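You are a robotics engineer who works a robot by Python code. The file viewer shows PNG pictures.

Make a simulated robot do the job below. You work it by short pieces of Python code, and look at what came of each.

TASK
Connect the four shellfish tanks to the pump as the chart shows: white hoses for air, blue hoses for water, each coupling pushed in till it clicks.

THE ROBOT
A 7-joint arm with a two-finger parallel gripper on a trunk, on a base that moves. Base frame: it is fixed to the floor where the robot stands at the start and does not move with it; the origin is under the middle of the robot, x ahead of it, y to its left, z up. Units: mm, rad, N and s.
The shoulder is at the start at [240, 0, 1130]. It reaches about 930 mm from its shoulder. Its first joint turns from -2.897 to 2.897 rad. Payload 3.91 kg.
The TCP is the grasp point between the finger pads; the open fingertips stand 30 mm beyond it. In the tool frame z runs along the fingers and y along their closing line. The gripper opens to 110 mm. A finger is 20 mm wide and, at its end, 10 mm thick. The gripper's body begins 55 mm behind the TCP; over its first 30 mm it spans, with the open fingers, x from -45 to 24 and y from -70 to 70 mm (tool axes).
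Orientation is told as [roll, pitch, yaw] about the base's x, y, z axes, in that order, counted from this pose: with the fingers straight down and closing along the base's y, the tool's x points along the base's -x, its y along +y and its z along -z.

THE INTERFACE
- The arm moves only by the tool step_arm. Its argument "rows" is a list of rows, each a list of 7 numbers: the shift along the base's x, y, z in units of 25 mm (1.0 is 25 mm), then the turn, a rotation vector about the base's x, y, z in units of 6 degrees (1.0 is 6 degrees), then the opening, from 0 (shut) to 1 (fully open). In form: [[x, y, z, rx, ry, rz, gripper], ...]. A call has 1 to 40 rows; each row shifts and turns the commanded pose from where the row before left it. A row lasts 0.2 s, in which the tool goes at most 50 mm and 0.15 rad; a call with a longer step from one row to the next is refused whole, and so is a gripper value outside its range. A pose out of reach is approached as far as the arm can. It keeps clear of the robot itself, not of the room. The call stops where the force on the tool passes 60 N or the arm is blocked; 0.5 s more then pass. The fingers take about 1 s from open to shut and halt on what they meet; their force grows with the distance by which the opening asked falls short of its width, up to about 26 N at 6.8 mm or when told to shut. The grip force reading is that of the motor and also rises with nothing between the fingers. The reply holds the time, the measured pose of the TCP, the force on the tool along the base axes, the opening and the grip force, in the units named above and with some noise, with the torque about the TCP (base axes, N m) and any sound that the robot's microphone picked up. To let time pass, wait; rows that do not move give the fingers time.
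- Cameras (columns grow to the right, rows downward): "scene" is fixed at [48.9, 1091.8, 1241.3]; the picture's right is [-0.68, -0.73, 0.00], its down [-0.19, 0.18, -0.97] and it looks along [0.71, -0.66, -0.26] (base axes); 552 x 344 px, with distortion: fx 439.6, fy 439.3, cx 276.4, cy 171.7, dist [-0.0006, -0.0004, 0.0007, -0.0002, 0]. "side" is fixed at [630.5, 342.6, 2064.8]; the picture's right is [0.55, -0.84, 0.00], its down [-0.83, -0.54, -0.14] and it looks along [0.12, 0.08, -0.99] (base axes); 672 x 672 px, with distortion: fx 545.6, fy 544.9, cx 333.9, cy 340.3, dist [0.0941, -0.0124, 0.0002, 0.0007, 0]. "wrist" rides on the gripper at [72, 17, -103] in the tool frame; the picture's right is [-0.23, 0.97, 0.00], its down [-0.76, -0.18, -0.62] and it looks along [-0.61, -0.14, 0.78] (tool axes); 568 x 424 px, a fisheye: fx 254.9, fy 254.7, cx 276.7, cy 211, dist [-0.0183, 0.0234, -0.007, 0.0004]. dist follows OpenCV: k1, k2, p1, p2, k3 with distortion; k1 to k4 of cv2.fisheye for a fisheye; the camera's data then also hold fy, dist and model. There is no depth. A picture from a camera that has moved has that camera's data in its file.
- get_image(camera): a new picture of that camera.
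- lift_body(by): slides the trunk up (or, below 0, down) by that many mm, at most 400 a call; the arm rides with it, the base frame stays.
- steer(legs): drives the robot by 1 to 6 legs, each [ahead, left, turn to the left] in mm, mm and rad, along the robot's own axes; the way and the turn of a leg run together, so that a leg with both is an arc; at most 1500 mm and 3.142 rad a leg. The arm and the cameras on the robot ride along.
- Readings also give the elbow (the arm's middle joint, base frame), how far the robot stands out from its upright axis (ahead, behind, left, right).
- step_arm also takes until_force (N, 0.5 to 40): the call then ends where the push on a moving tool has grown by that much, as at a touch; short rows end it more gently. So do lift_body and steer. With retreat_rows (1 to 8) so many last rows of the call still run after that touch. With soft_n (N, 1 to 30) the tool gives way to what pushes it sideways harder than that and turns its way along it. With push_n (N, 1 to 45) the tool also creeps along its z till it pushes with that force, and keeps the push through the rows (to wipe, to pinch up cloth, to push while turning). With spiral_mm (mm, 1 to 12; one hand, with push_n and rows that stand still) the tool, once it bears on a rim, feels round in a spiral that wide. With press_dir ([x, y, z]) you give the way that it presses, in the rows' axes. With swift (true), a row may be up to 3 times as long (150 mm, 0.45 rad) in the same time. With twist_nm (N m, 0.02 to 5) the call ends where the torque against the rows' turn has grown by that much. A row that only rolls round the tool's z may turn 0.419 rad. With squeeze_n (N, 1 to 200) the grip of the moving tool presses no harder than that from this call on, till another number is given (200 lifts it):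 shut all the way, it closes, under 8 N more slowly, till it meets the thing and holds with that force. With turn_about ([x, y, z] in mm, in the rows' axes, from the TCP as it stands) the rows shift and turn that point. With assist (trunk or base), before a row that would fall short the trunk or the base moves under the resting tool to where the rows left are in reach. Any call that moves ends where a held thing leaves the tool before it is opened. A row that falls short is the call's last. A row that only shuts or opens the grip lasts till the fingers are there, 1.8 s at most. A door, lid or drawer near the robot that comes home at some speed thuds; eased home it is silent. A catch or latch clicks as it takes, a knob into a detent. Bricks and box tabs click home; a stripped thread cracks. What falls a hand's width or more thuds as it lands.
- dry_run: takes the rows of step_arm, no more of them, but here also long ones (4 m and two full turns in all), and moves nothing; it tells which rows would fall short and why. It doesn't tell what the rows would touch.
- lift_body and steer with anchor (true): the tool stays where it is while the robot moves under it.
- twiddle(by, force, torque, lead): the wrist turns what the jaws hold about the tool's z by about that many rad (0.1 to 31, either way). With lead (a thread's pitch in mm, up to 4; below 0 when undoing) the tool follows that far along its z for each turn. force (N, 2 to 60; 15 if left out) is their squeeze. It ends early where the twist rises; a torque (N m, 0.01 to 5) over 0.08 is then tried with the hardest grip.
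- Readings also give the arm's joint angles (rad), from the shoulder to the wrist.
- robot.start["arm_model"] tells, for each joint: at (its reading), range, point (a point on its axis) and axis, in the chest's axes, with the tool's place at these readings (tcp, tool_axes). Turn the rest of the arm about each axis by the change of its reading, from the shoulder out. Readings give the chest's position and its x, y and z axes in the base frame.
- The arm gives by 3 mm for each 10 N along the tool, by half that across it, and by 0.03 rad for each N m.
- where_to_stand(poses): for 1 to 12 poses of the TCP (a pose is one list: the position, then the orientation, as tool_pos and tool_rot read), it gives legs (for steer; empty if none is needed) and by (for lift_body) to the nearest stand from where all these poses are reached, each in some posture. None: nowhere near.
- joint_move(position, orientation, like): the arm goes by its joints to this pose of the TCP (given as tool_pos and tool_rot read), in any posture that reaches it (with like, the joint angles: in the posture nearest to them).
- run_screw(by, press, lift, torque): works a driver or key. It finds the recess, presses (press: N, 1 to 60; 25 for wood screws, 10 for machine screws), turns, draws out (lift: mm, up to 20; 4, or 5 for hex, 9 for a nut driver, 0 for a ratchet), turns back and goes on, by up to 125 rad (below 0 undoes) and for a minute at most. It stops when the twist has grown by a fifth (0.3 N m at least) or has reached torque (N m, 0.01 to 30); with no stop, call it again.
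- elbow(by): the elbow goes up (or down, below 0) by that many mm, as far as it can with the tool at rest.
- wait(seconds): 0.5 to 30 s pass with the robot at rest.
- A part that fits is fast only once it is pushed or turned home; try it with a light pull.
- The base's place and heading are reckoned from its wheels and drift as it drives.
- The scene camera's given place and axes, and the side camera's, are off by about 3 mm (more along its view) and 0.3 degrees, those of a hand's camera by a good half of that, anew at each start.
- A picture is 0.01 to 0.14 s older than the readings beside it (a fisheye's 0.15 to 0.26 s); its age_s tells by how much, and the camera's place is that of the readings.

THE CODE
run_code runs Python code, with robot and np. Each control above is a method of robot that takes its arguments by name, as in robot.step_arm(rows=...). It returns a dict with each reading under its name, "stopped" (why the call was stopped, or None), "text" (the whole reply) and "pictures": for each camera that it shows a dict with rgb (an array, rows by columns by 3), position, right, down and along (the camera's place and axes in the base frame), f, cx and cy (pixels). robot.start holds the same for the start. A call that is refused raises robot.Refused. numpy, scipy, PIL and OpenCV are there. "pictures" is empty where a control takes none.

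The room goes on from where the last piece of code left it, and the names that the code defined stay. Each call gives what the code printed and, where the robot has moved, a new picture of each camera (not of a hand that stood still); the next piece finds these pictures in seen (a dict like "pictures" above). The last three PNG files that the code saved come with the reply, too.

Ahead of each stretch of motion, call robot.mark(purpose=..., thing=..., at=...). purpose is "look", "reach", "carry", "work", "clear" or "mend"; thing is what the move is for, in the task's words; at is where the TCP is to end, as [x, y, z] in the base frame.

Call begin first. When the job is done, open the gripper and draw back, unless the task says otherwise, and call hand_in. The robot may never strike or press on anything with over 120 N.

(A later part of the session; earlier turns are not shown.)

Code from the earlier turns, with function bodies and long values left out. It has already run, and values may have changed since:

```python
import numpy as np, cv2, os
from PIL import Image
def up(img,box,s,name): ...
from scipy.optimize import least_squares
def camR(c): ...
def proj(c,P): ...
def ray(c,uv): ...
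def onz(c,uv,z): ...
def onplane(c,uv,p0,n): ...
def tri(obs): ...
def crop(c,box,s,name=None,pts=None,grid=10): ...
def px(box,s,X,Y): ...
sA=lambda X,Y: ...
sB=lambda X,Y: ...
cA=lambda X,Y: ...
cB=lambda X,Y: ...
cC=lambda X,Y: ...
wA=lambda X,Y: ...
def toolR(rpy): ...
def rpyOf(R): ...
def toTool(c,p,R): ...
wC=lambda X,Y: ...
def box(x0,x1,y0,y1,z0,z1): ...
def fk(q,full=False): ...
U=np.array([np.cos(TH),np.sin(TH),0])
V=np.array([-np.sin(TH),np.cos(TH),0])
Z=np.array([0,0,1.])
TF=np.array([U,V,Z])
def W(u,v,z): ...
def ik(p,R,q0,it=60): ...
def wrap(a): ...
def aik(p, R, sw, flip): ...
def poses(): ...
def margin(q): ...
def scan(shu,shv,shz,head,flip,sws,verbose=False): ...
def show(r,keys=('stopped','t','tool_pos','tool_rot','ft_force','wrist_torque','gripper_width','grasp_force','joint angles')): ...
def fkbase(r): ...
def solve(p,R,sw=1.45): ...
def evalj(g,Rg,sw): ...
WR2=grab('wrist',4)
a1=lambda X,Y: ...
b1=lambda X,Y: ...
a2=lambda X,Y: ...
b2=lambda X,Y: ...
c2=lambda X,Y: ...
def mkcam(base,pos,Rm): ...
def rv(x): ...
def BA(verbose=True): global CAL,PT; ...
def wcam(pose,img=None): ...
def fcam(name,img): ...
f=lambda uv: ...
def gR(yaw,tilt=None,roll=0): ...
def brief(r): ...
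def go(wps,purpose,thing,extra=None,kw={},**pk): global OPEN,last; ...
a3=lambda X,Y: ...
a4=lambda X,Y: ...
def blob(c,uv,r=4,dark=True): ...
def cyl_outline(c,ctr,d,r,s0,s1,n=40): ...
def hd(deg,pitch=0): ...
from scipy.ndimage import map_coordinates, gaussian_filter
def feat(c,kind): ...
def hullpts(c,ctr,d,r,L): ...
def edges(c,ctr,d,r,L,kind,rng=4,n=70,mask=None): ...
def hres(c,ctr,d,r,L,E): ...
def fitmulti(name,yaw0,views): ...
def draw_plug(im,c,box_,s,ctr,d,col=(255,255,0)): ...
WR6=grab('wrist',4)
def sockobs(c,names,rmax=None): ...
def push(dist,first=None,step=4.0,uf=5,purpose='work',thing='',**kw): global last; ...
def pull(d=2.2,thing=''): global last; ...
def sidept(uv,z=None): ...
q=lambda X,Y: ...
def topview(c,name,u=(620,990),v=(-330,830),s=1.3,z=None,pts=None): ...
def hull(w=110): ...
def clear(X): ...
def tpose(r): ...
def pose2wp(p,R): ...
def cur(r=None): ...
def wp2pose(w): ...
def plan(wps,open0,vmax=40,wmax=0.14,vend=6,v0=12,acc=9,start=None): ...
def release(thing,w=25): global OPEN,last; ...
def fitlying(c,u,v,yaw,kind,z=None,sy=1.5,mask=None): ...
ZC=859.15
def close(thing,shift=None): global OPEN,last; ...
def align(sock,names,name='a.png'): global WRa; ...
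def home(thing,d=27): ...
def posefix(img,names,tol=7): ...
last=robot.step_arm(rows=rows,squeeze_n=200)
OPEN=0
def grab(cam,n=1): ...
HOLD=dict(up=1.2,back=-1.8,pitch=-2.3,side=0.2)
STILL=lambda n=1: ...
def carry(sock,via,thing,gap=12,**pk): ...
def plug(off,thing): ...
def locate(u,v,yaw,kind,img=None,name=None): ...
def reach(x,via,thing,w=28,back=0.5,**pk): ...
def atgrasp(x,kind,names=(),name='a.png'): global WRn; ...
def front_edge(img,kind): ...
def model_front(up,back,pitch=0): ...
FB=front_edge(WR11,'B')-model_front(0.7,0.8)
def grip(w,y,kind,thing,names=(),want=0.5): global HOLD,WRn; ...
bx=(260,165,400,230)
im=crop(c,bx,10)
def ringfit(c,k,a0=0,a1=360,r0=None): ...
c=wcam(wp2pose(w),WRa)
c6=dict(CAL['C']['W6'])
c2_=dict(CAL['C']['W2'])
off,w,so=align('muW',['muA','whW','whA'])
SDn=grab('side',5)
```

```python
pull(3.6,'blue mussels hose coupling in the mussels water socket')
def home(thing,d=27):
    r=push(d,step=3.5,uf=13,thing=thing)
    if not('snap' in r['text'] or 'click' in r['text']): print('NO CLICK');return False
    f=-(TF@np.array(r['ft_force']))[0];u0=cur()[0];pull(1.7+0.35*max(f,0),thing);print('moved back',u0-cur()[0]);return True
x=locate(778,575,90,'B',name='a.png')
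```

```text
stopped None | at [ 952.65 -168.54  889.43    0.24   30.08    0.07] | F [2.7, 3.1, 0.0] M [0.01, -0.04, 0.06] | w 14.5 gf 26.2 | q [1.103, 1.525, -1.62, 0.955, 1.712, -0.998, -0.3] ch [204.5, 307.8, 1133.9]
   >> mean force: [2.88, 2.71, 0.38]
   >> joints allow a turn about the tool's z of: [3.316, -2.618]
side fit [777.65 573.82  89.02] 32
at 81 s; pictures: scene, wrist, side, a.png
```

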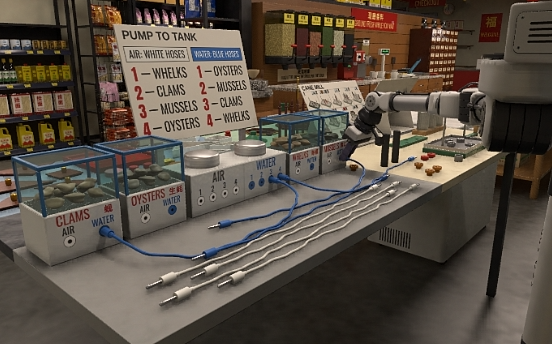

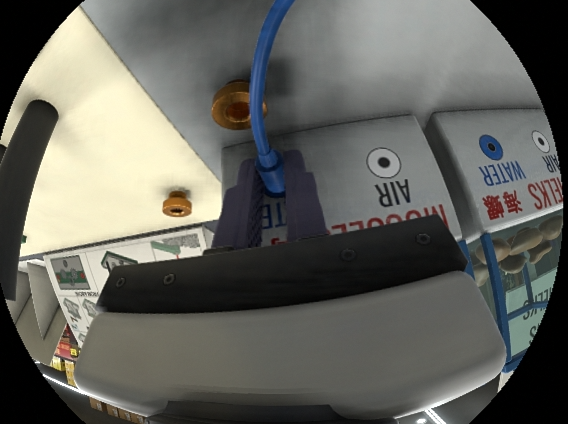

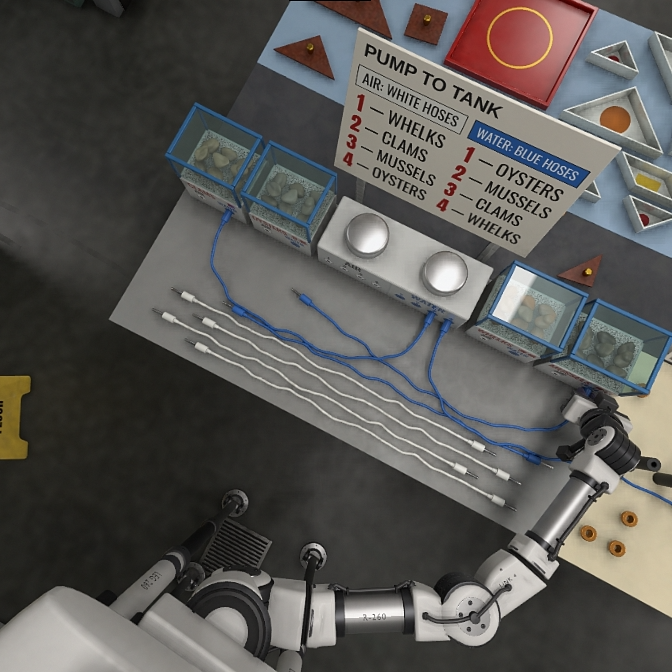

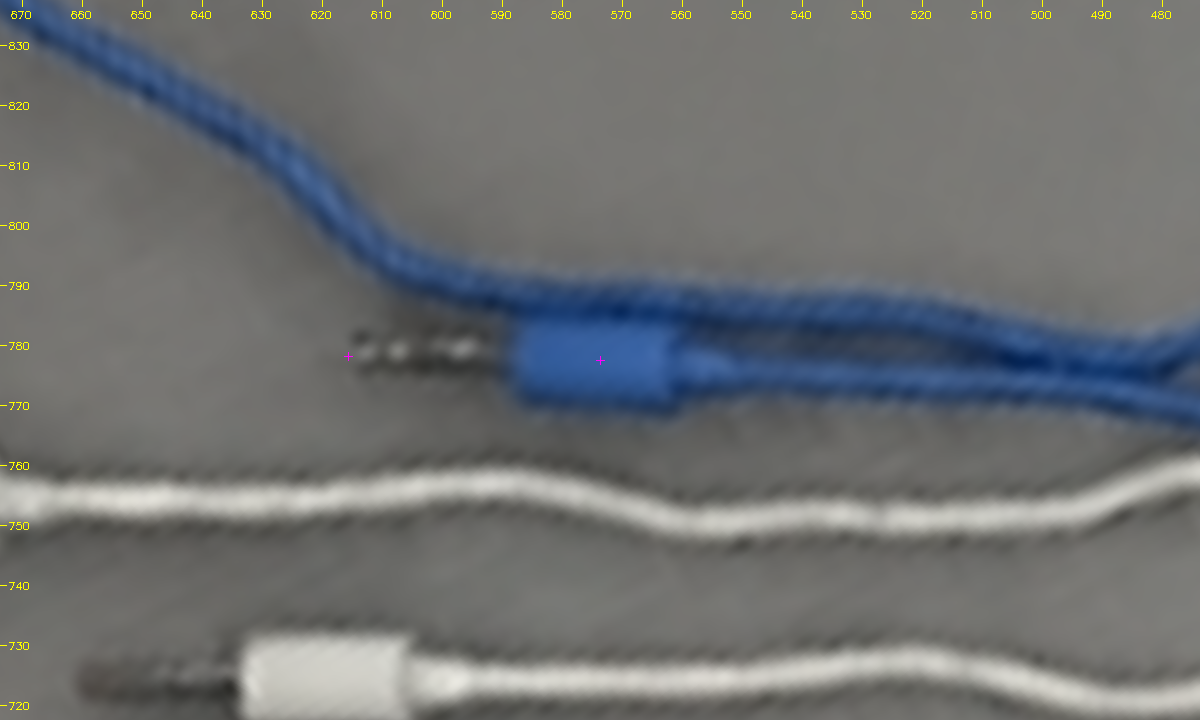

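```python
release('blue mussels hose coupling in the mussels water socket',24)
s=cur();th='left coupling of the blue oysters hose'
wps=[[s[0]-14,s[1],s[2]+30,0,30,22],[890,-80,950,12,30,21],[790,490,935,80,30,21,-9],[772.2,575.5,881,88,30,21,-13]]
rows,X=plan(wps,OPEN,vend=4);print(len(rows),clear(X),robot.dry_run(rows=rows)['text'])
r=go(wps,'reach',th,vend=4,extra=[[0,0,0,0,0,0,21/110]])
WRn=grab('wrist',3);pp=posefix(WRn,['oyA','clA','clW'],5);c=wcam(pp,WRn)
y=fitlying(c,777.3,574,88,'B',mask=lambda p:p[0]>266 or p[1]>150)
bx=(215,70,335,200);im=crop(c,bx,8);draw_plug(im,c,bx,8,W(y[0],y[1],ZC),hd(y[2]));Image.fromarray(im).save('a.png')
```

```text
stopped None | at [ 952.17 -168.43  889.31    0.29   30.13    0.15] | F [0.3, -0.2, 0.5] M [0.01, 0.04, 0.01] | w 24.6 gf 0.0 | q [1.103, 1.524, -1.618, 0.955, 1.712, -0.998, -0.302] ch [204.3, 307.6, 1133.9]
   >> mean force: [0.88, 0.88, -0.13]
   >> joints allow a turn about the tool's z of: [3.316, -2.618]
26 (5.4, 20.4) every row is in reach
27 rows, clearance (5.4, 20.4)
stopped None | at [770.9  575.52 880.59  87.53  29.75 -13.01] | F [0.0, 0.2, 0.7] M [0.02, 0.01, 0.0] | w 21.3 gf 0.1 | q [0.473, 1.576, -1.735, 2.056, 1.274, -0.899, -0.009] ch [205.1, 309.5, 1137.0]
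   >> joints allow a turn about the tool's z of: [3.665, -3.142]
[('oyA', [0.3, 1.3]), ('clA', [0.0, 0.8])]
pose by sockets [770.94 574.97 879.71  87.53  29.74 -12.99] res [-0.16 -0.24  0.12 -0.05]
fit [777.84 573.61  87.11] rms 0.34 30
at 88 s; pictures: scene, wrist, side, a.png
```

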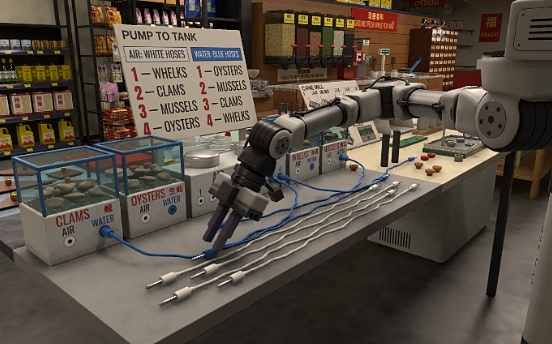

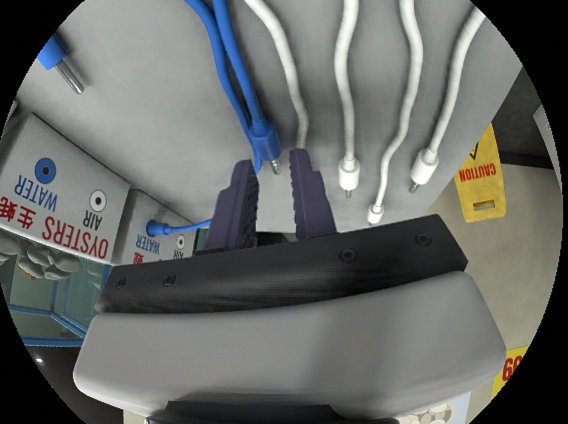

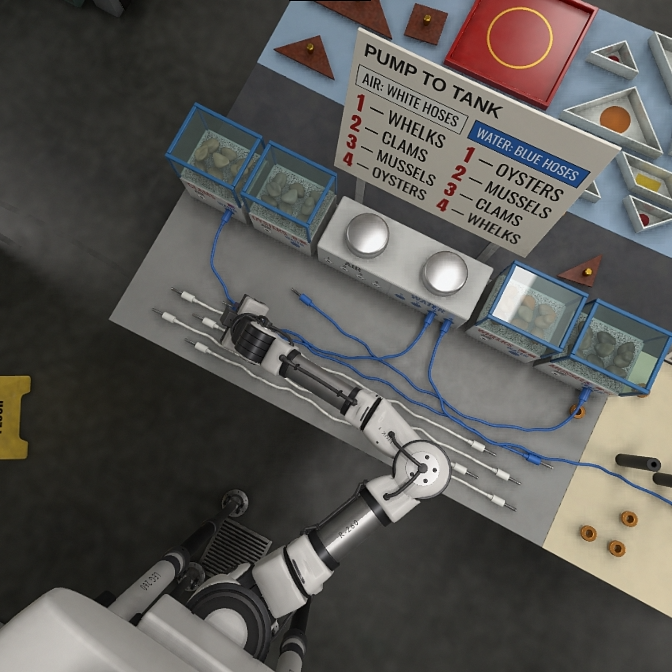

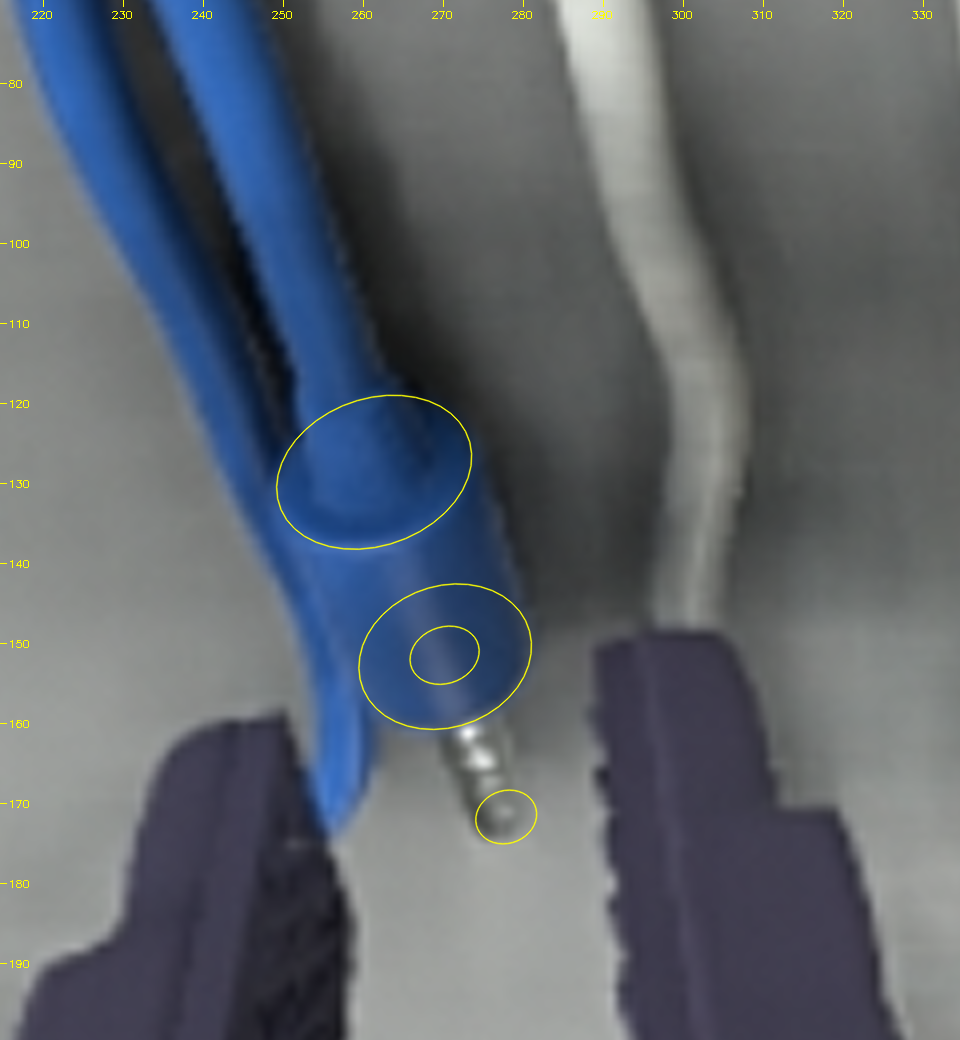

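```python
w0=pose2wp(*pp)
r=go([[775.6,575.1,870,86.7,30,21,-13],[778.1,575.1,859.6,86.7,30,21,-13]],'reach',th,kw=dict(until_force=2),vmax=7,vend=2.5,start=w0)
WRn=grab('wrist',3);pp=posefix(WRn,['oyA','clA'],5)
crop(WRn,(225,120,325,215),9,'a.png');
```

```text
4 rows, clearance (147.2, -1.0)
stopped stopped in row 4: the force on the tool changed by as much as was asked; the commanded pose now lies on the row's line, as far along as the tool got | at [778.21 575.51 862.08  86.91  30.11 -13.39] | F [0.1, -0.2, 1.1] M [-0.05, 0.02, -0.03] | w 21.2 gf 0.1 | q [0.471, 1.541, -1.765, 2.032, 1.225, -0.878, -0.009] ch [205.1, 309.5, 1137.0]
   >> joints allow a turn about the tool's z of: [3.665, -3.316]
   >> stopped in row 4: the force on the tool changed by as much as was asked; the commanded pose now lies on the row's line, as far along as the tool got
[('oyA', [0.5, 1.6]), ('clA', [0.1, 0.8])]
pose by sockets [778.3  574.82 861.03  86.9   30.11 -13.37] res [-0.21 -0.32  0.15  0.01]
at 90 s; pictures: scene, wrist, side, a.png
```

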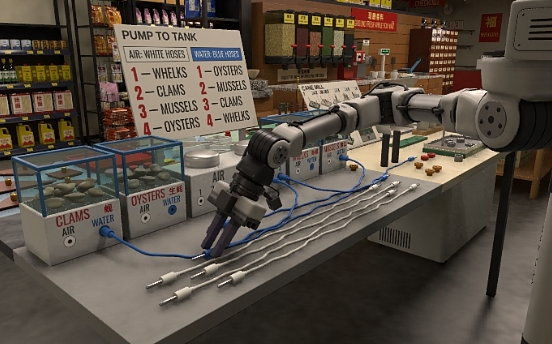

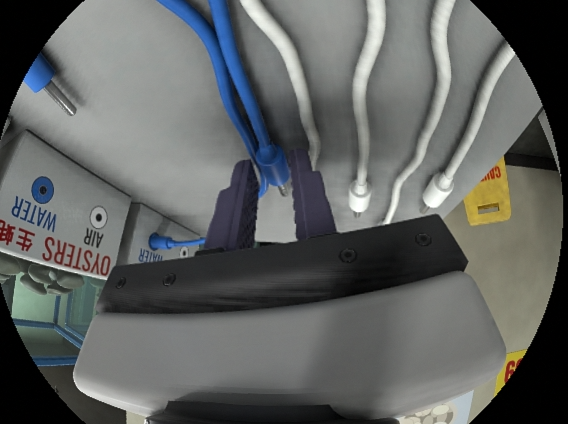

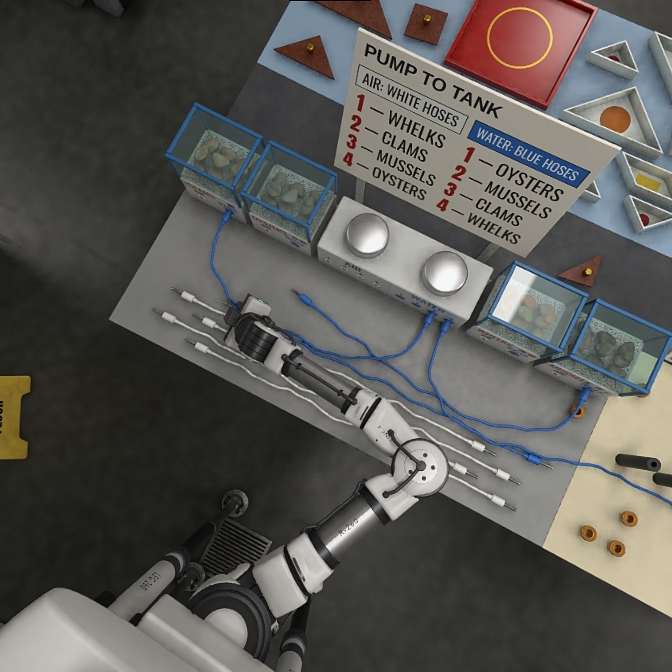

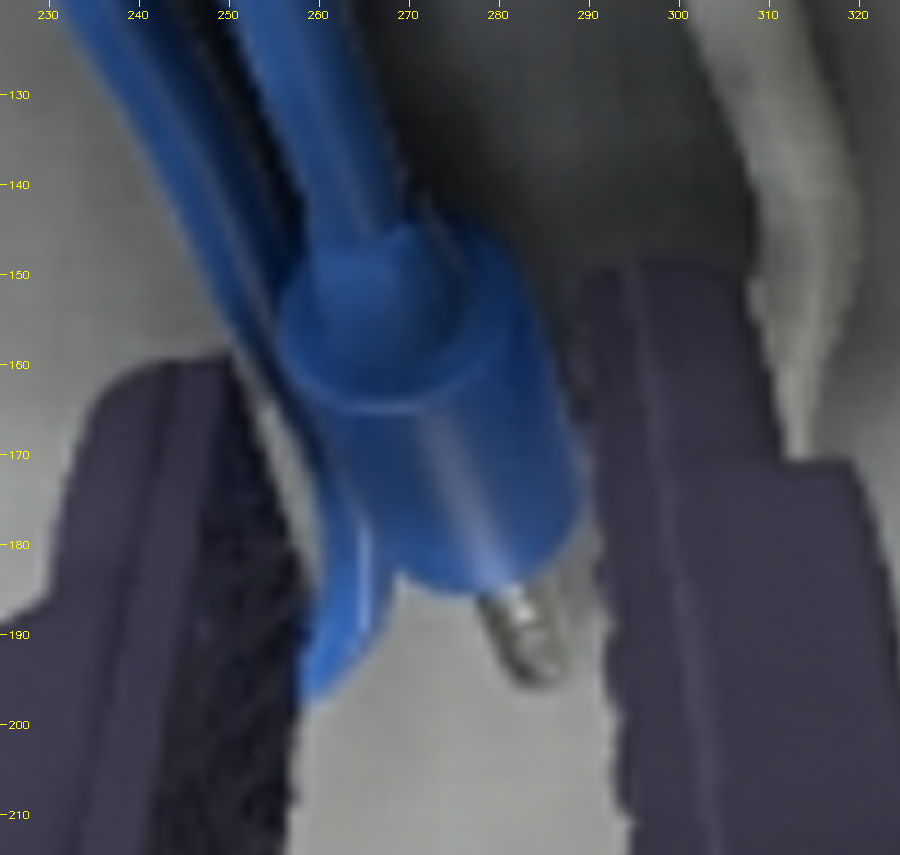

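```python
def inhand(kind,names=(),pitch=None,dz=0.0):
    global HOLD,WRn
    WRn=grab('wrist',3);w=pose2wp(*posefix(WRn,names,5));up=(ZC+dz-w[2])/np.cos(np.radians(w[5]))-0.4;f=front_edge(WRn,kind)
    bs=np.linspace(-10,10,41);back=float(np.interp(-(f-FB),[-model_front(up,b) for b in bs],bs))
    HOLD=dict(up=float(up),back=back,pitch=float(30-w[4]) if pitch is None else pitch,side=0.1);print('front',f,HOLD)
def front_edge(img,kind):
    F=feat(img,kind)[:,274:279].mean(1);ys=np.arange(179,200);g=-(F[ys+1]-F[ys-1]);j=g.argmax()
    w=np.clip(g[max(0,j-2):j+3]-0.3*g[j],0,None);return float(ys[max(0,j-2):j+3]@w/w.sum())
close(th)
inhand('B',['oyA','clA'])
assert 13.5<last['gripper_width']<15.6
r=carry('oyW',[[778,575,888,84,30,0,-9],[840,550,918,40,30,0]],'blue oysters hose to the oysters water socket')
off,w,so=align('oyW',['oyA','clA','A1','A2','A3','A4'])
c=wcam(wp2pose(w),WRa);print(ringfit(c,'oyW',110,215,11.75))
SDn=grab('side',4);topview(fcam('side',SDn),'b.png');
```

```text
stopped None | at [777.2  575.74 861.62  86.9   30.08 -13.38] | F [-0.7, -0.7, 0.2] M [0.01, -0.01, 0.0] | w 14.2 gf 26.6 | q [0.469, 1.541, -1.765, 2.033, 1.223, -0.88, -0.005] ch [205.1, 309.5, 1137.0]
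   >> mean force: [0.2, -0.12, 0.21]
   >> joints allow a turn about the tool's z of: [3.665, -3.316]
[('oyA', [0.2, 0.9]), ('clA', [-0.2, 0.4])]
pose by sockets [777.14 575.39 861.06  86.9   30.08 -13.37] res [-0.17 -0.21  0.21  0.03]
front 185.45932507541852 {'up': -2.364049034283774, 'back': 1.2885950770536565, 'pitch': -0.07538145407928454, 'side': 0.1}
18 rows, clearance (45.9, 1.6)
stopped None | at [912.96 525.58 890.9    0.    29.75   0.09] | F [-0.2, 0.6, -0.1] M [-0.02, -0.03, 0.01] | w 14.2 gf 25.8 | q [0.253, 1.597, -1.688, 1.705, 1.063, -1.356, 1.438] ch [205.3, 308.2, 1130.7]
   >> joints allow a turn about the tool's z of: [3.316, -4.538]
[('oyA', [-0.0, 0.2]), ('clA', [0.2, 0.0]), ('A1', [0.8, 0.1]), ('A2', [0.9, 0.1]), ('A3', [0.9, -0.1]), ('A4', [1.0, -0.0])]
pose by sockets [912.25 525.26 891.06  -0.07  29.75   0.07] res [ 0.31 -0.04 -0.29  0.07 -0.   -0.04 -0.09 -0.03 -0.08  0.08 -0.15  0.02]
socket minus tip [11.56  1.74  1.51]
(array([-0.2 ,  0.01]), 21, np.float64(0.13))
at 96 s; pictures: scene, wrist, side, a.png, b.png
```

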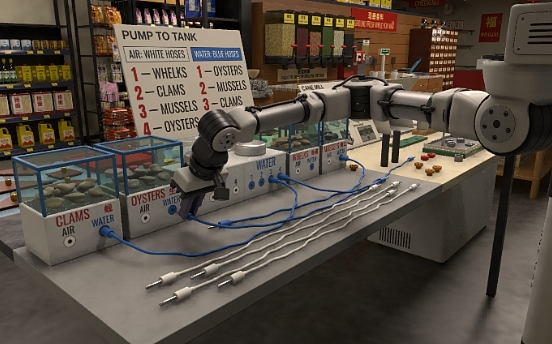

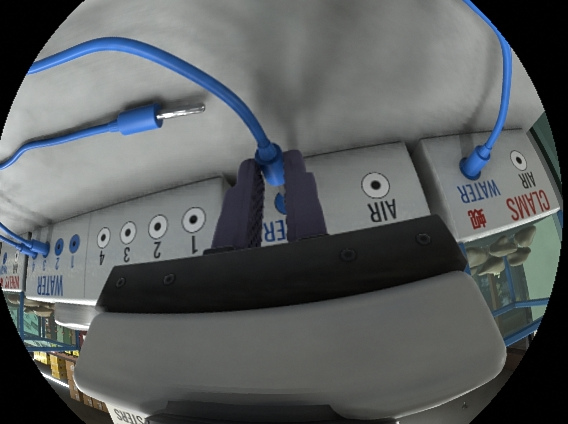

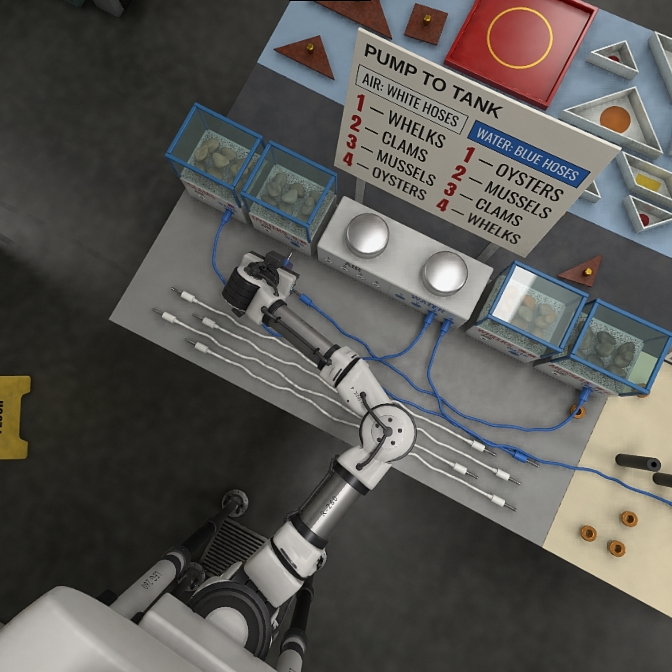

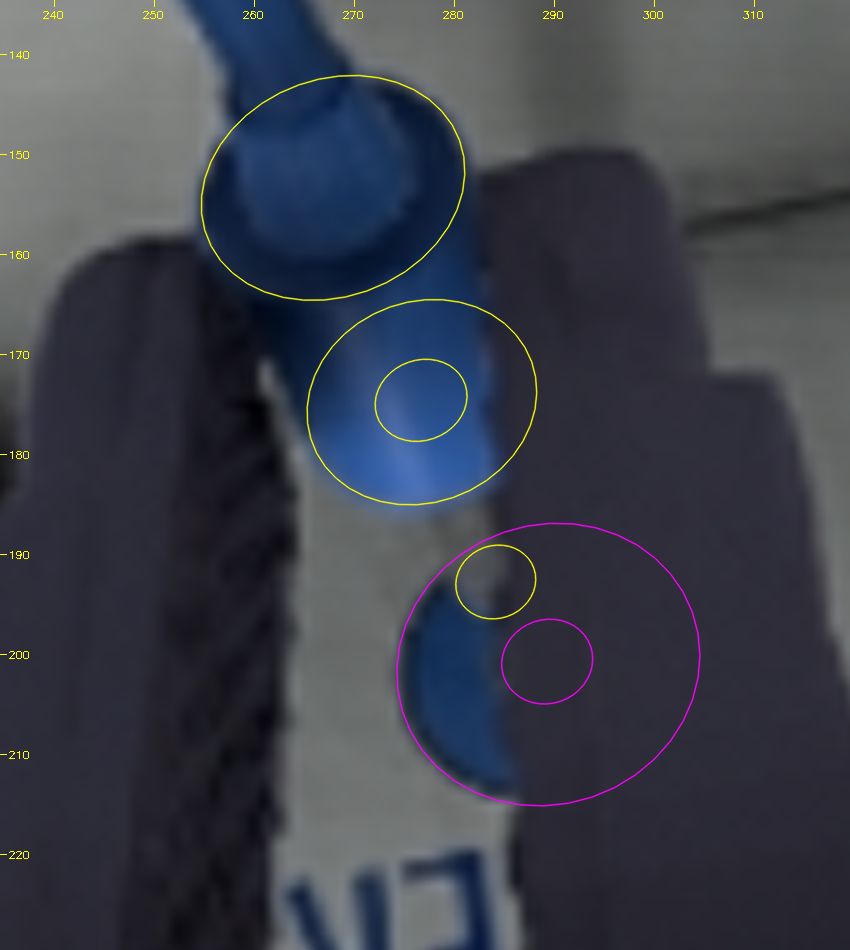

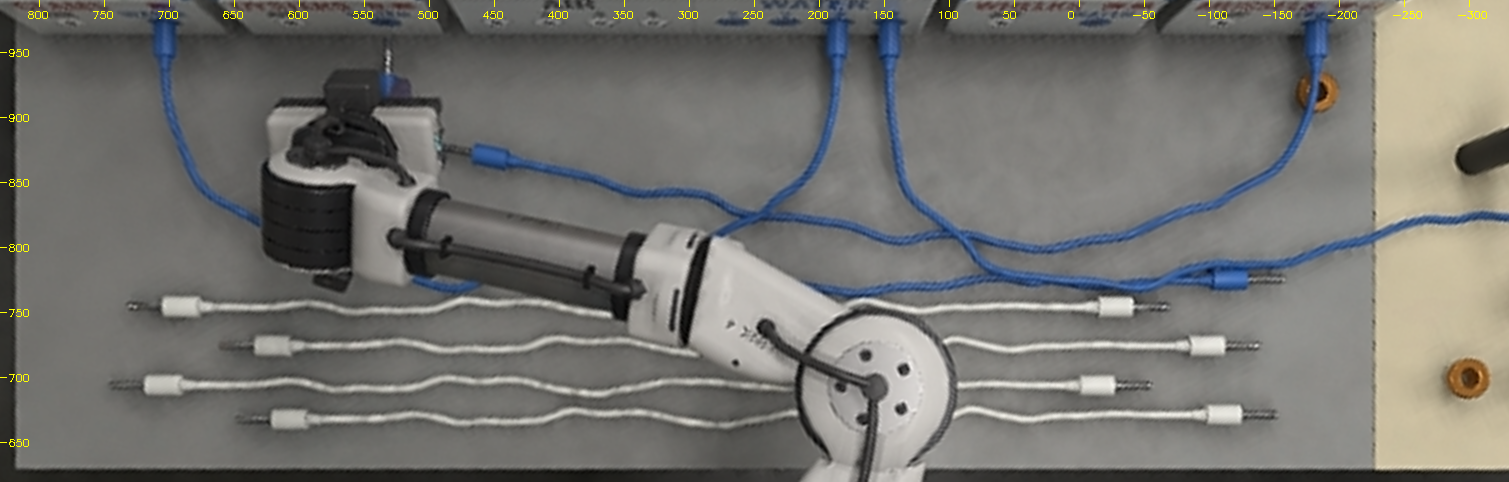

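```python
off[1]-=0.2
ok=plug(off,'blue oysters hose coupling in the oysters water socket')
off,w,so=align('oyW',['oyA','clA','A1','A2','A3','A4'])
SDn=grab('side',5);topview(fcam('side',SDn),'b.png');
```

```text
stopped None | at [931.66 527.33 893.11  -0.04  29.83   0.08] | F [0.3, -0.2, -1.0] M [-0.03, -0.05, 0.0] | w 14.2 gf 26.1 | q [0.232, 1.59, -1.677, 1.634, 1.07, -1.342, 1.388] ch [205.3, 308.2, 1130.7]
   >> joints allow a turn about the tool's z of: [3.316, -4.538]
   F table [ 0.28 -0.23 -1.  ]
stopped stopped in row 6: the force on the tool changed by as much as was asked; the commanded pose now lies on the row's line, as far along as the tool got | at [945.73 526.92 893.45   0.    29.7    0.24] | F [2.5, 1.2, 0.6] M [-0.02, -0.09, 0.05] | w 14.2 gf 25.6 | q [0.218, 1.595, -1.681, 1.581, 1.086, -1.319, 1.356] ch [204.2, 308.2, 1130.2]
   >> joints allow a turn about the tool's z of: [3.316, -4.363]
   >> stopped in row 6: the force on the tool changed by as much as was asked; the commanded pose now lies on the row's line, as far along as the tool got
   F table [2.61 0.94 0.6 ]
NO CLICK
[('oyA', [-0.4, 0.8]), ('clA', [0.5, 0.4]), ('A1', [0.1, 0.7]), ('A2', [0.2, 0.6]), ('A3', [0.2, 0.5]), ('A4', [-0.2, 0.2])]
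pose by sockets [945.53 527.05 893.07  -0.02  29.69   0.22] res [ 0.35 -0.11 -0.37  0.12 -0.14 -0.08 -0.16 -0.09 -0.1  -0.04  0.34  0.26]
socket minus tip [-21.72  -0.08  -0.46]
at 99 s; pictures: scene, wrist, side, a.png, b.png
```

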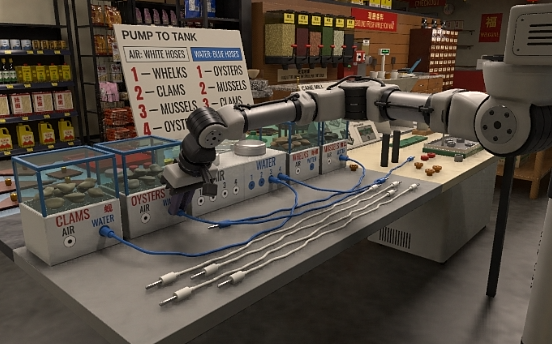

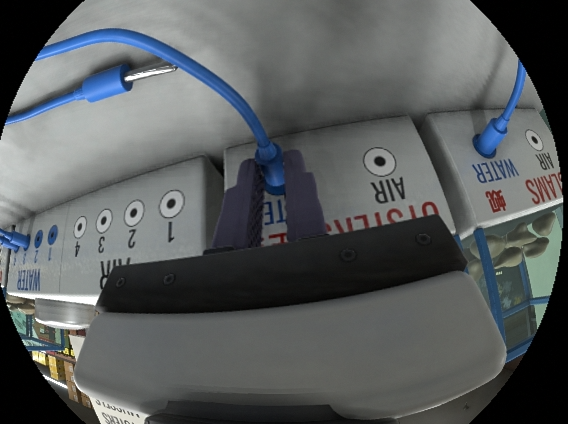

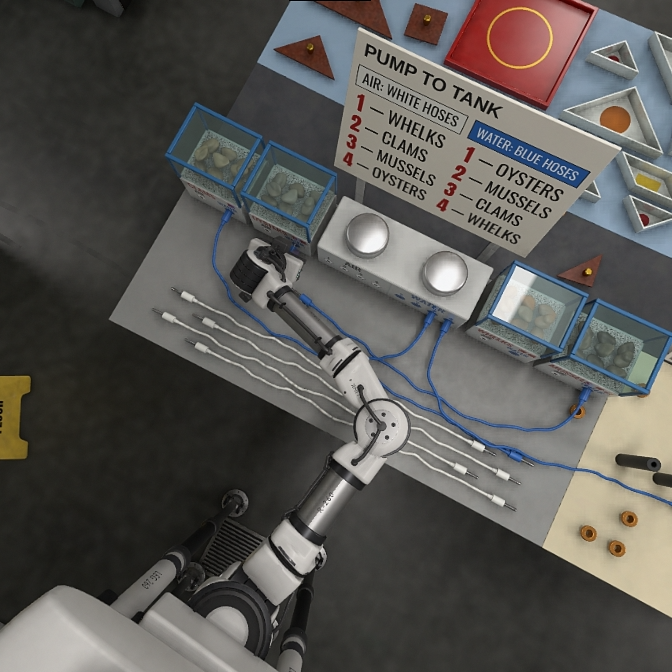

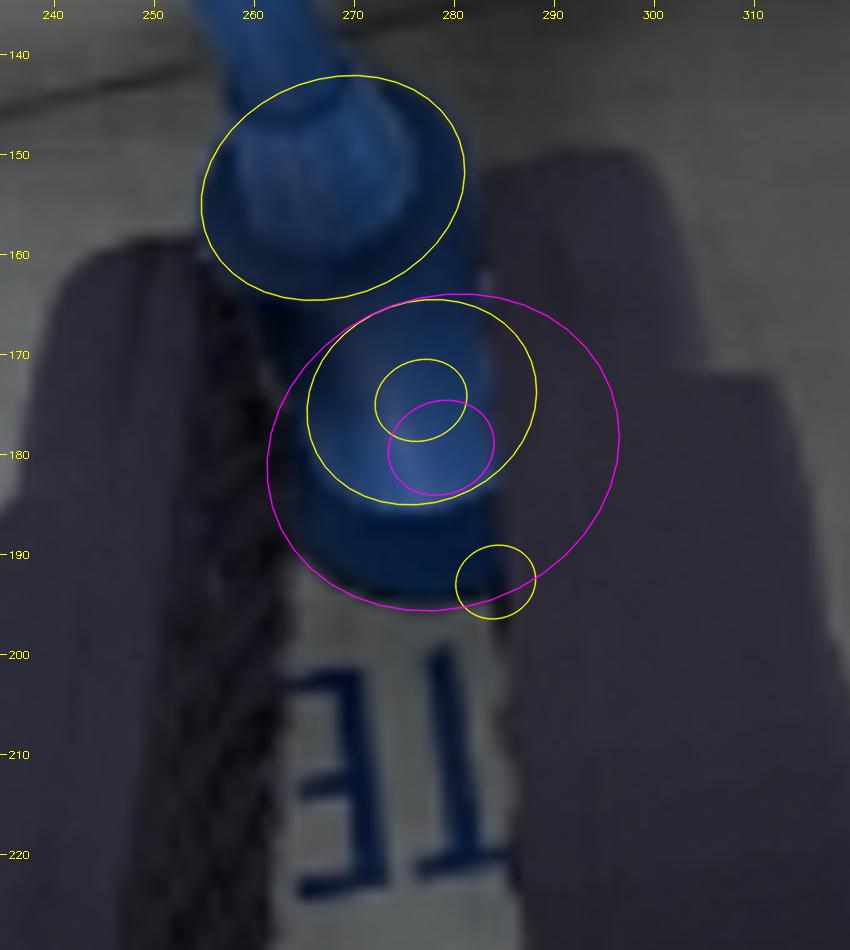

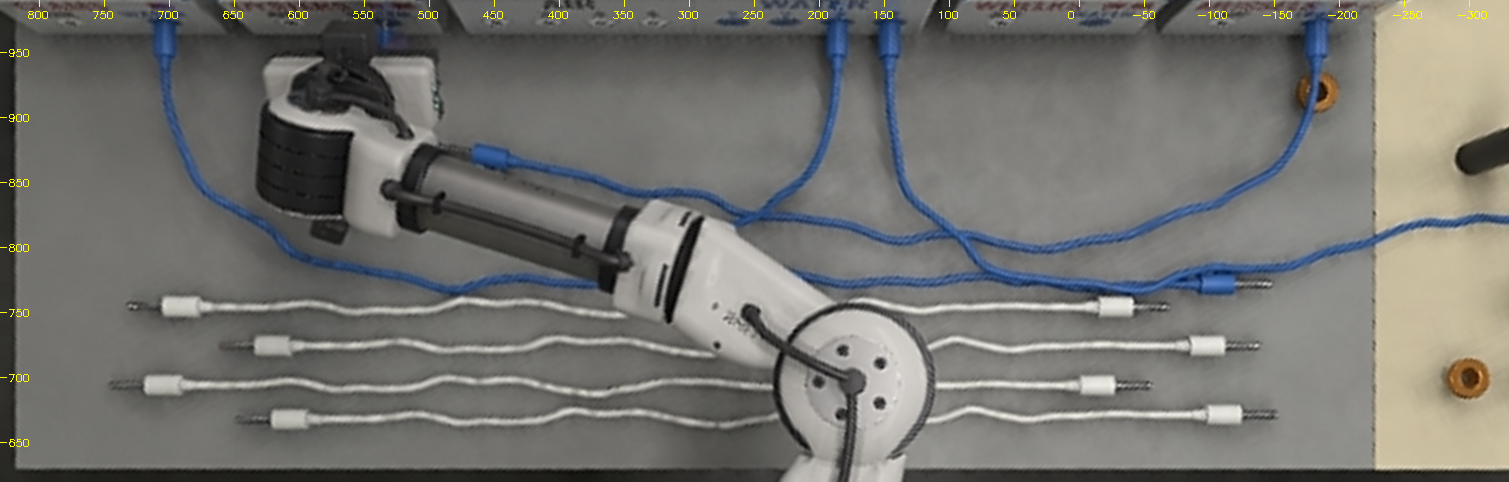

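```python
def home(thing,d=27,uf=20):
    r=push(d,step=3.5,uf=uf,thing=thing)
    if not('snap' in r['text'] or 'click' in r['text']): print('NO CLICK');return False
    f=-(TF@np.array(r['ft_force']))[0];u0=cur()[0];pull(1.9+0.38*max(f,0),thing);print('moved back',u0-cur()[0]);return True
home('blue oysters hose coupling in the oysters water socket',13)
off,w,so=align('oyW',['oyA','clA','A1','A2','A3','A4'])
```

```text
stopped None | at [952.63 526.62 893.69  -0.13  29.09  -0.1 ] | F [-9.6, -3.0, 0.1] M [-0.09, 0.27, -0.02] | w 14.2 gf 26.0 | q [0.204, 1.59, -1.676, 1.539, 1.1, -1.319, 1.323] ch [203.2, 308.2, 1129.8]
   >> joints allow a turn about the tool's z of: [3.316, -4.363]
   >> heard: snap
   F table [-9.85 -2.02  0.1 ]
stopped None | at [952.93 526.91 893.62   0.05  29.84   0.14] | F [3.8, -0.3, -0.7] M [0.03, -0.09, 0.03] | w 14.2 gf 25.9 | q [0.211, 1.588, -1.676, 1.557, 1.082, -1.316, 1.337] ch [205.3, 308.6, 1130.0]
   >> mean force: [3.22, 0.08, -0.35]
   >> joints allow a turn about the tool's z of: [3.316, -4.363]
moved back -0.2976859526198723
[('oyA', [-0.3, 1.2]), ('clA', [0.6, 0.7]), ('A1', [0.3, 1.1]), ('A2', [0.3, 1.0]), ('A3', [0.4, 0.8]), ('A4', [0.1, 0.6])]
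pose by sockets [952.53 527.05 893.01   0.01  29.83   0.13] res [ 0.35 -0.09 -0.45  0.09 -0.1  -0.09 -0.13 -0.06 -0.11 -0.01  0.17  0.14]
socket minus tip [-28.72  -0.1   -0.5 ]
at 102 s; pictures: scene, wrist, side, a.png
```

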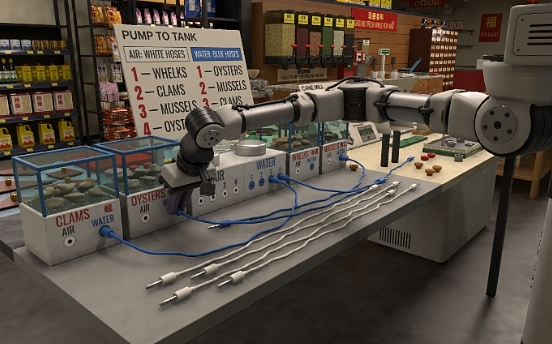

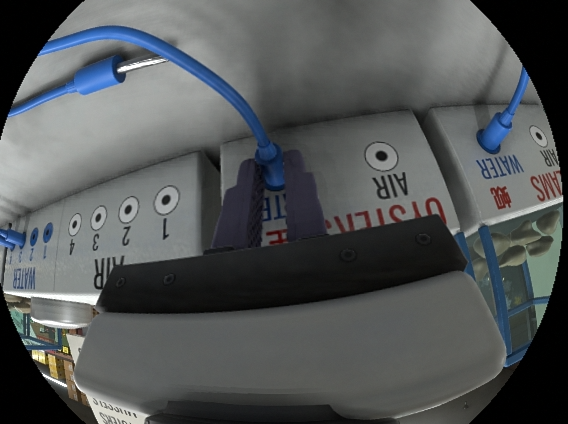

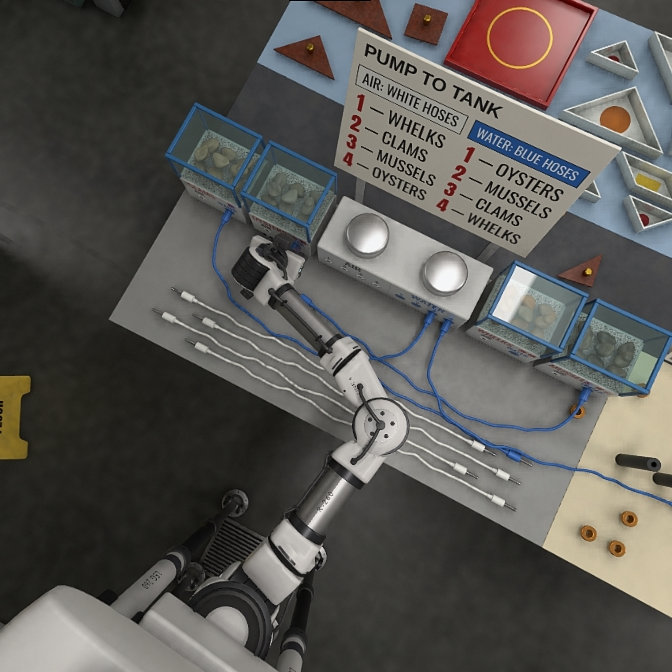

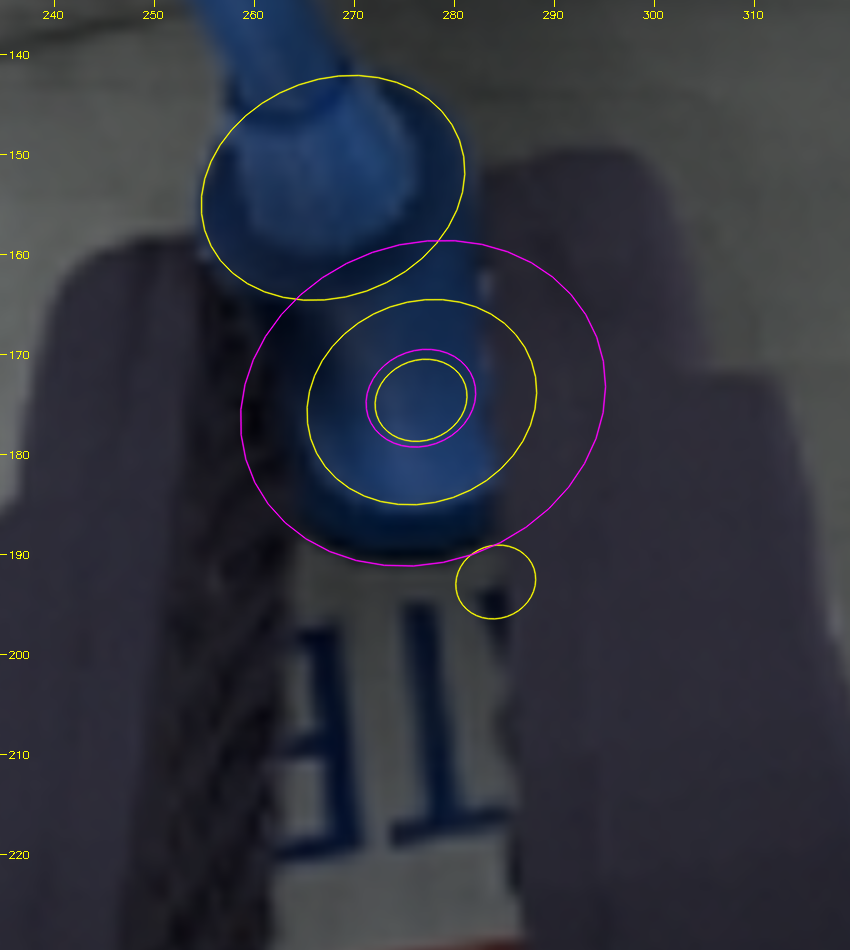

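```python
x=locate(755,689,90,'W',name='b.png')
release('blue oysters hose coupling in the oysters water socket',24)
s=cur();th='left coupling of the white clams hose'
r=reach(x,[[s[0]-14,s[1],s[2]+28,0,30,26],[840,610,938,48,30,28]],th)
w,y=atgrasp(x,'W',['clA','oyA'])
```

```text
side fit [754.32 689.09  89.86] 54
stopped None | at [951.43 528.19 893.75   0.13  29.87   0.17] | F [-0.6, -0.4, 0.7] M [-0.03, 0.01, 0.01] | w 24.5 gf 0.0 | q [0.211, 1.588, -1.676, 1.562, 1.08, -1.318, 1.34] ch [205.0, 308.6, 1130.1]
   >> mean force: [1.98, 0.1, -0.47]
   >> joints allow a turn about the tool's z of: [3.316, -4.363]
19 rows, clearance (6.2, 1.2)
stopped None | at [753.88 688.29 857.94  89.59  30.06  -0.33] | F [-1.3, 0.6, 0.4] M [0.01, 0.0, -0.02] | w 27.4 gf 0.1 | q [0.162, 1.461, -1.651, 1.745, 1.487, -0.988, -0.089] ch [204.6, 307.6, 1128.0]
   >> joints allow a turn about the tool's z of: [3.142, -2.793]
[('clA', [1.9, 1.5])]
pose by sockets [754.72 686.85 856.92  89.55  30.06  -0.3 ] res [-0.48 -0.29]
fit [754.56 687.15  90.22] rms 0.5 40
coupling ahead 0.3 left 0.2, grip z 856.9
at 107 s; pictures: scene, wrist, side, b.png, a.png
```

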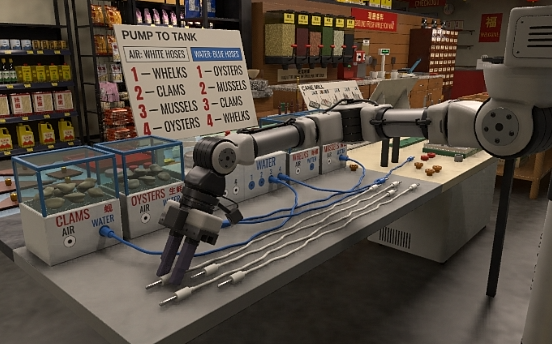

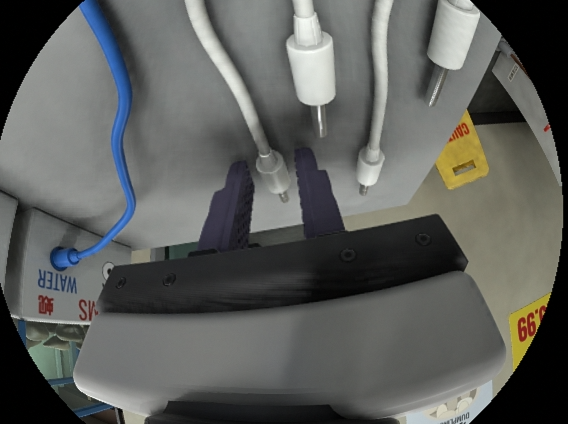

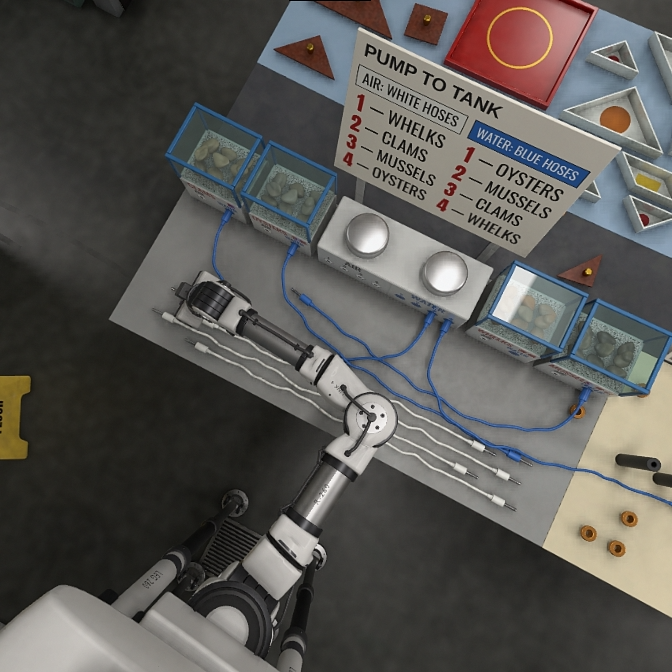

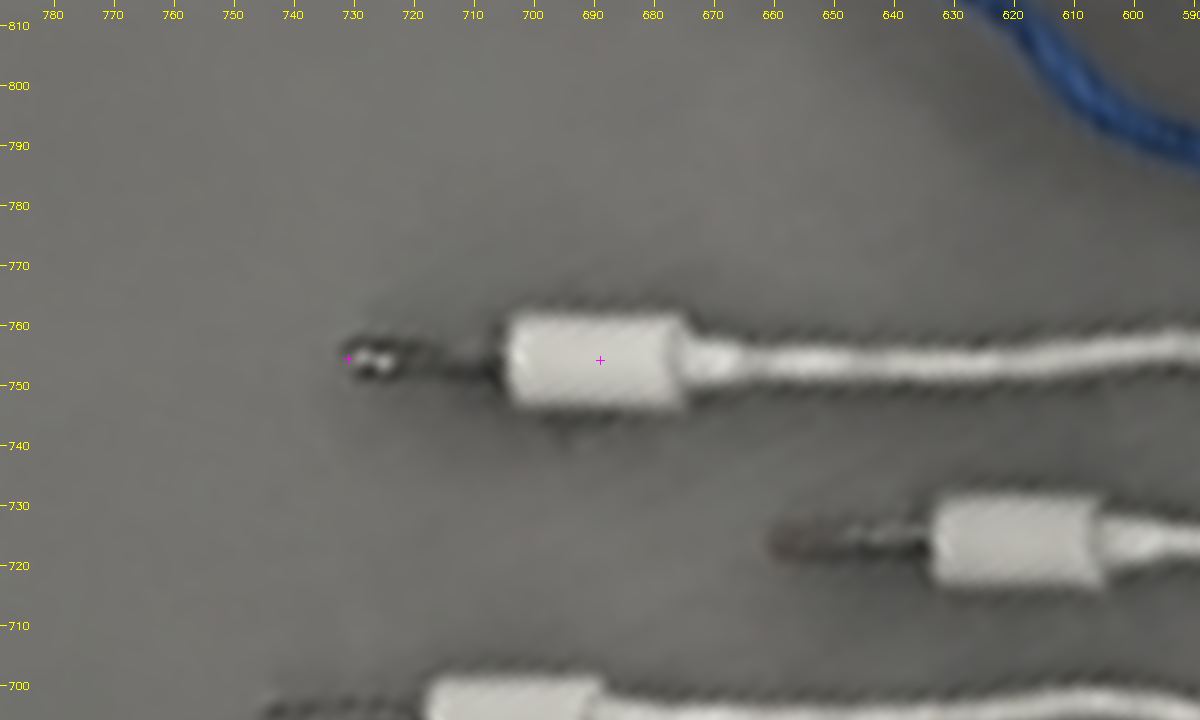

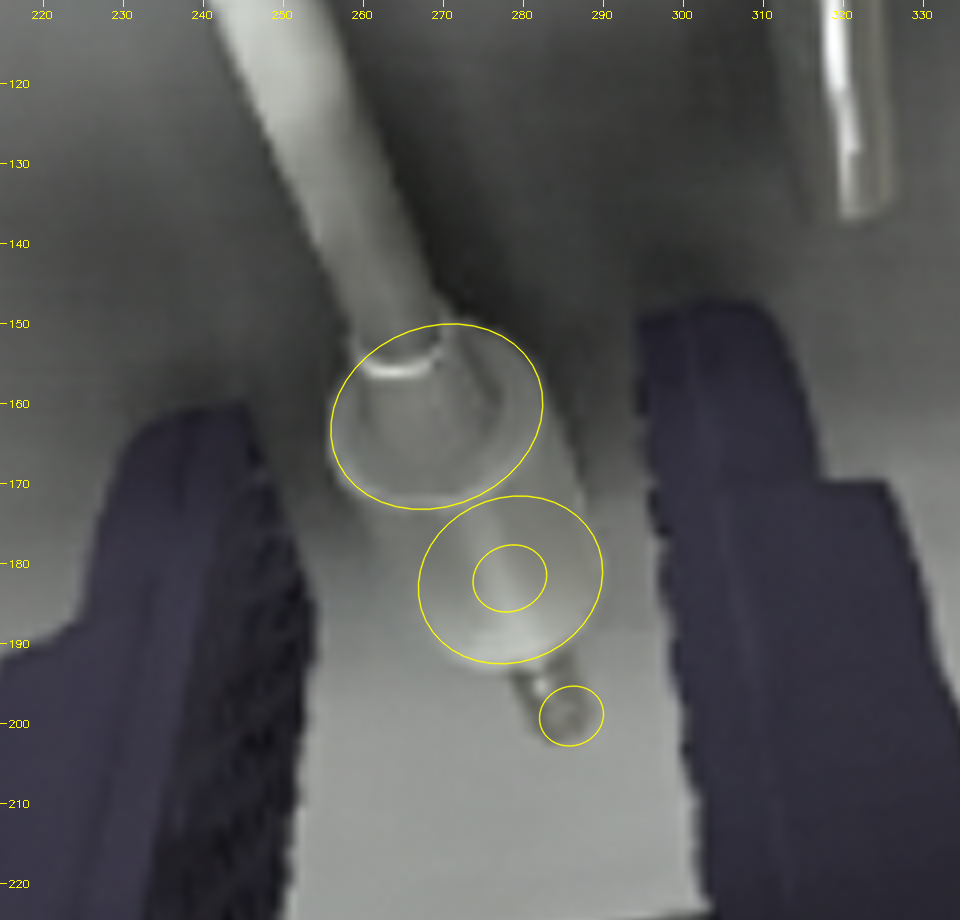

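```python
close(th)
assert 13.5<last['gripper_width']<15.6
WRn=grab('wrist',3);crop(WRn,(240,135,310,215),10,'c.png')
w=cur();HOLD=dict(up=ZC-857.6-0.4,back=-1.4,pitch=float(30-w[4]),side=0.1);print(HOLD,model_front(HOLD['up'],HOLD['back'])+FB)
r=carry('clA',[[758,693,888,86,30,0],[830,745,918,42,30,0]],'white clams hose to the clams air socket')
off,w,so=align('clA',['oyA','A1','A2','A3'])
c=wcam(wp2pose(w),WRa);print(ringfit(c,'clA',110,215,11.9))
SDn=grab('side',4);topview(fcam('side',SDn),'b.png');
```

```text
stopped None | at [753.51 688.38 857.67  89.59  30.08  -0.27] | F [-0.4, -1.1, 0.4] M [0.04, 0.0, 0.02] | w 14.5 gf 26.4 | q [0.162, 1.459, -1.651, 1.745, 1.487, -0.988, -0.089] ch [204.5, 307.6, 1128.0]
   >> mean force: [0.22, 0.17, 0.3]
   >> joints allow a turn about the tool's z of: [3.142, -2.793]
{'up': 1.1499999999999546, 'back': -1.4, 'pitch': -0.07844258838821716, 'side': 0.1} 192.19761793898977
18 rows, clearance (48.6, 1.0)
stopped None | at [908.8  763.09 889.16   0.11  30.07   0.39] | F [0.7, -0.2, 0.0] M [0.0, -0.02, 0.02] | w 14.4 gf 25.8 | q [-0.428, 1.569, -1.691, 0.979, 1.119, -1.344, 1.389] ch [202.7, 308.3, 1129.4]
   >> joints allow a turn about the tool's z of: [1.745, -4.363]
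[('oyA', [-0.1, 0.9]), ('A1', [-0.2, 0.7]), ('A2', [-0.1, 0.6]), ('A3', [-0.4, 0.5])]
pose by sockets [908.82 763.15 888.33   0.13  30.06   0.4 ] res [-0.06 -0.1   0.03 -0.1  -0.09 -0.02  0.24  0.11]
socket minus tip [12.32 -1.6   0.46]
(array([1.19, 0.48]), 21, np.float64(0.17))
at 113 s; pictures: scene, wrist, side, c.png, a.png, b.png
```

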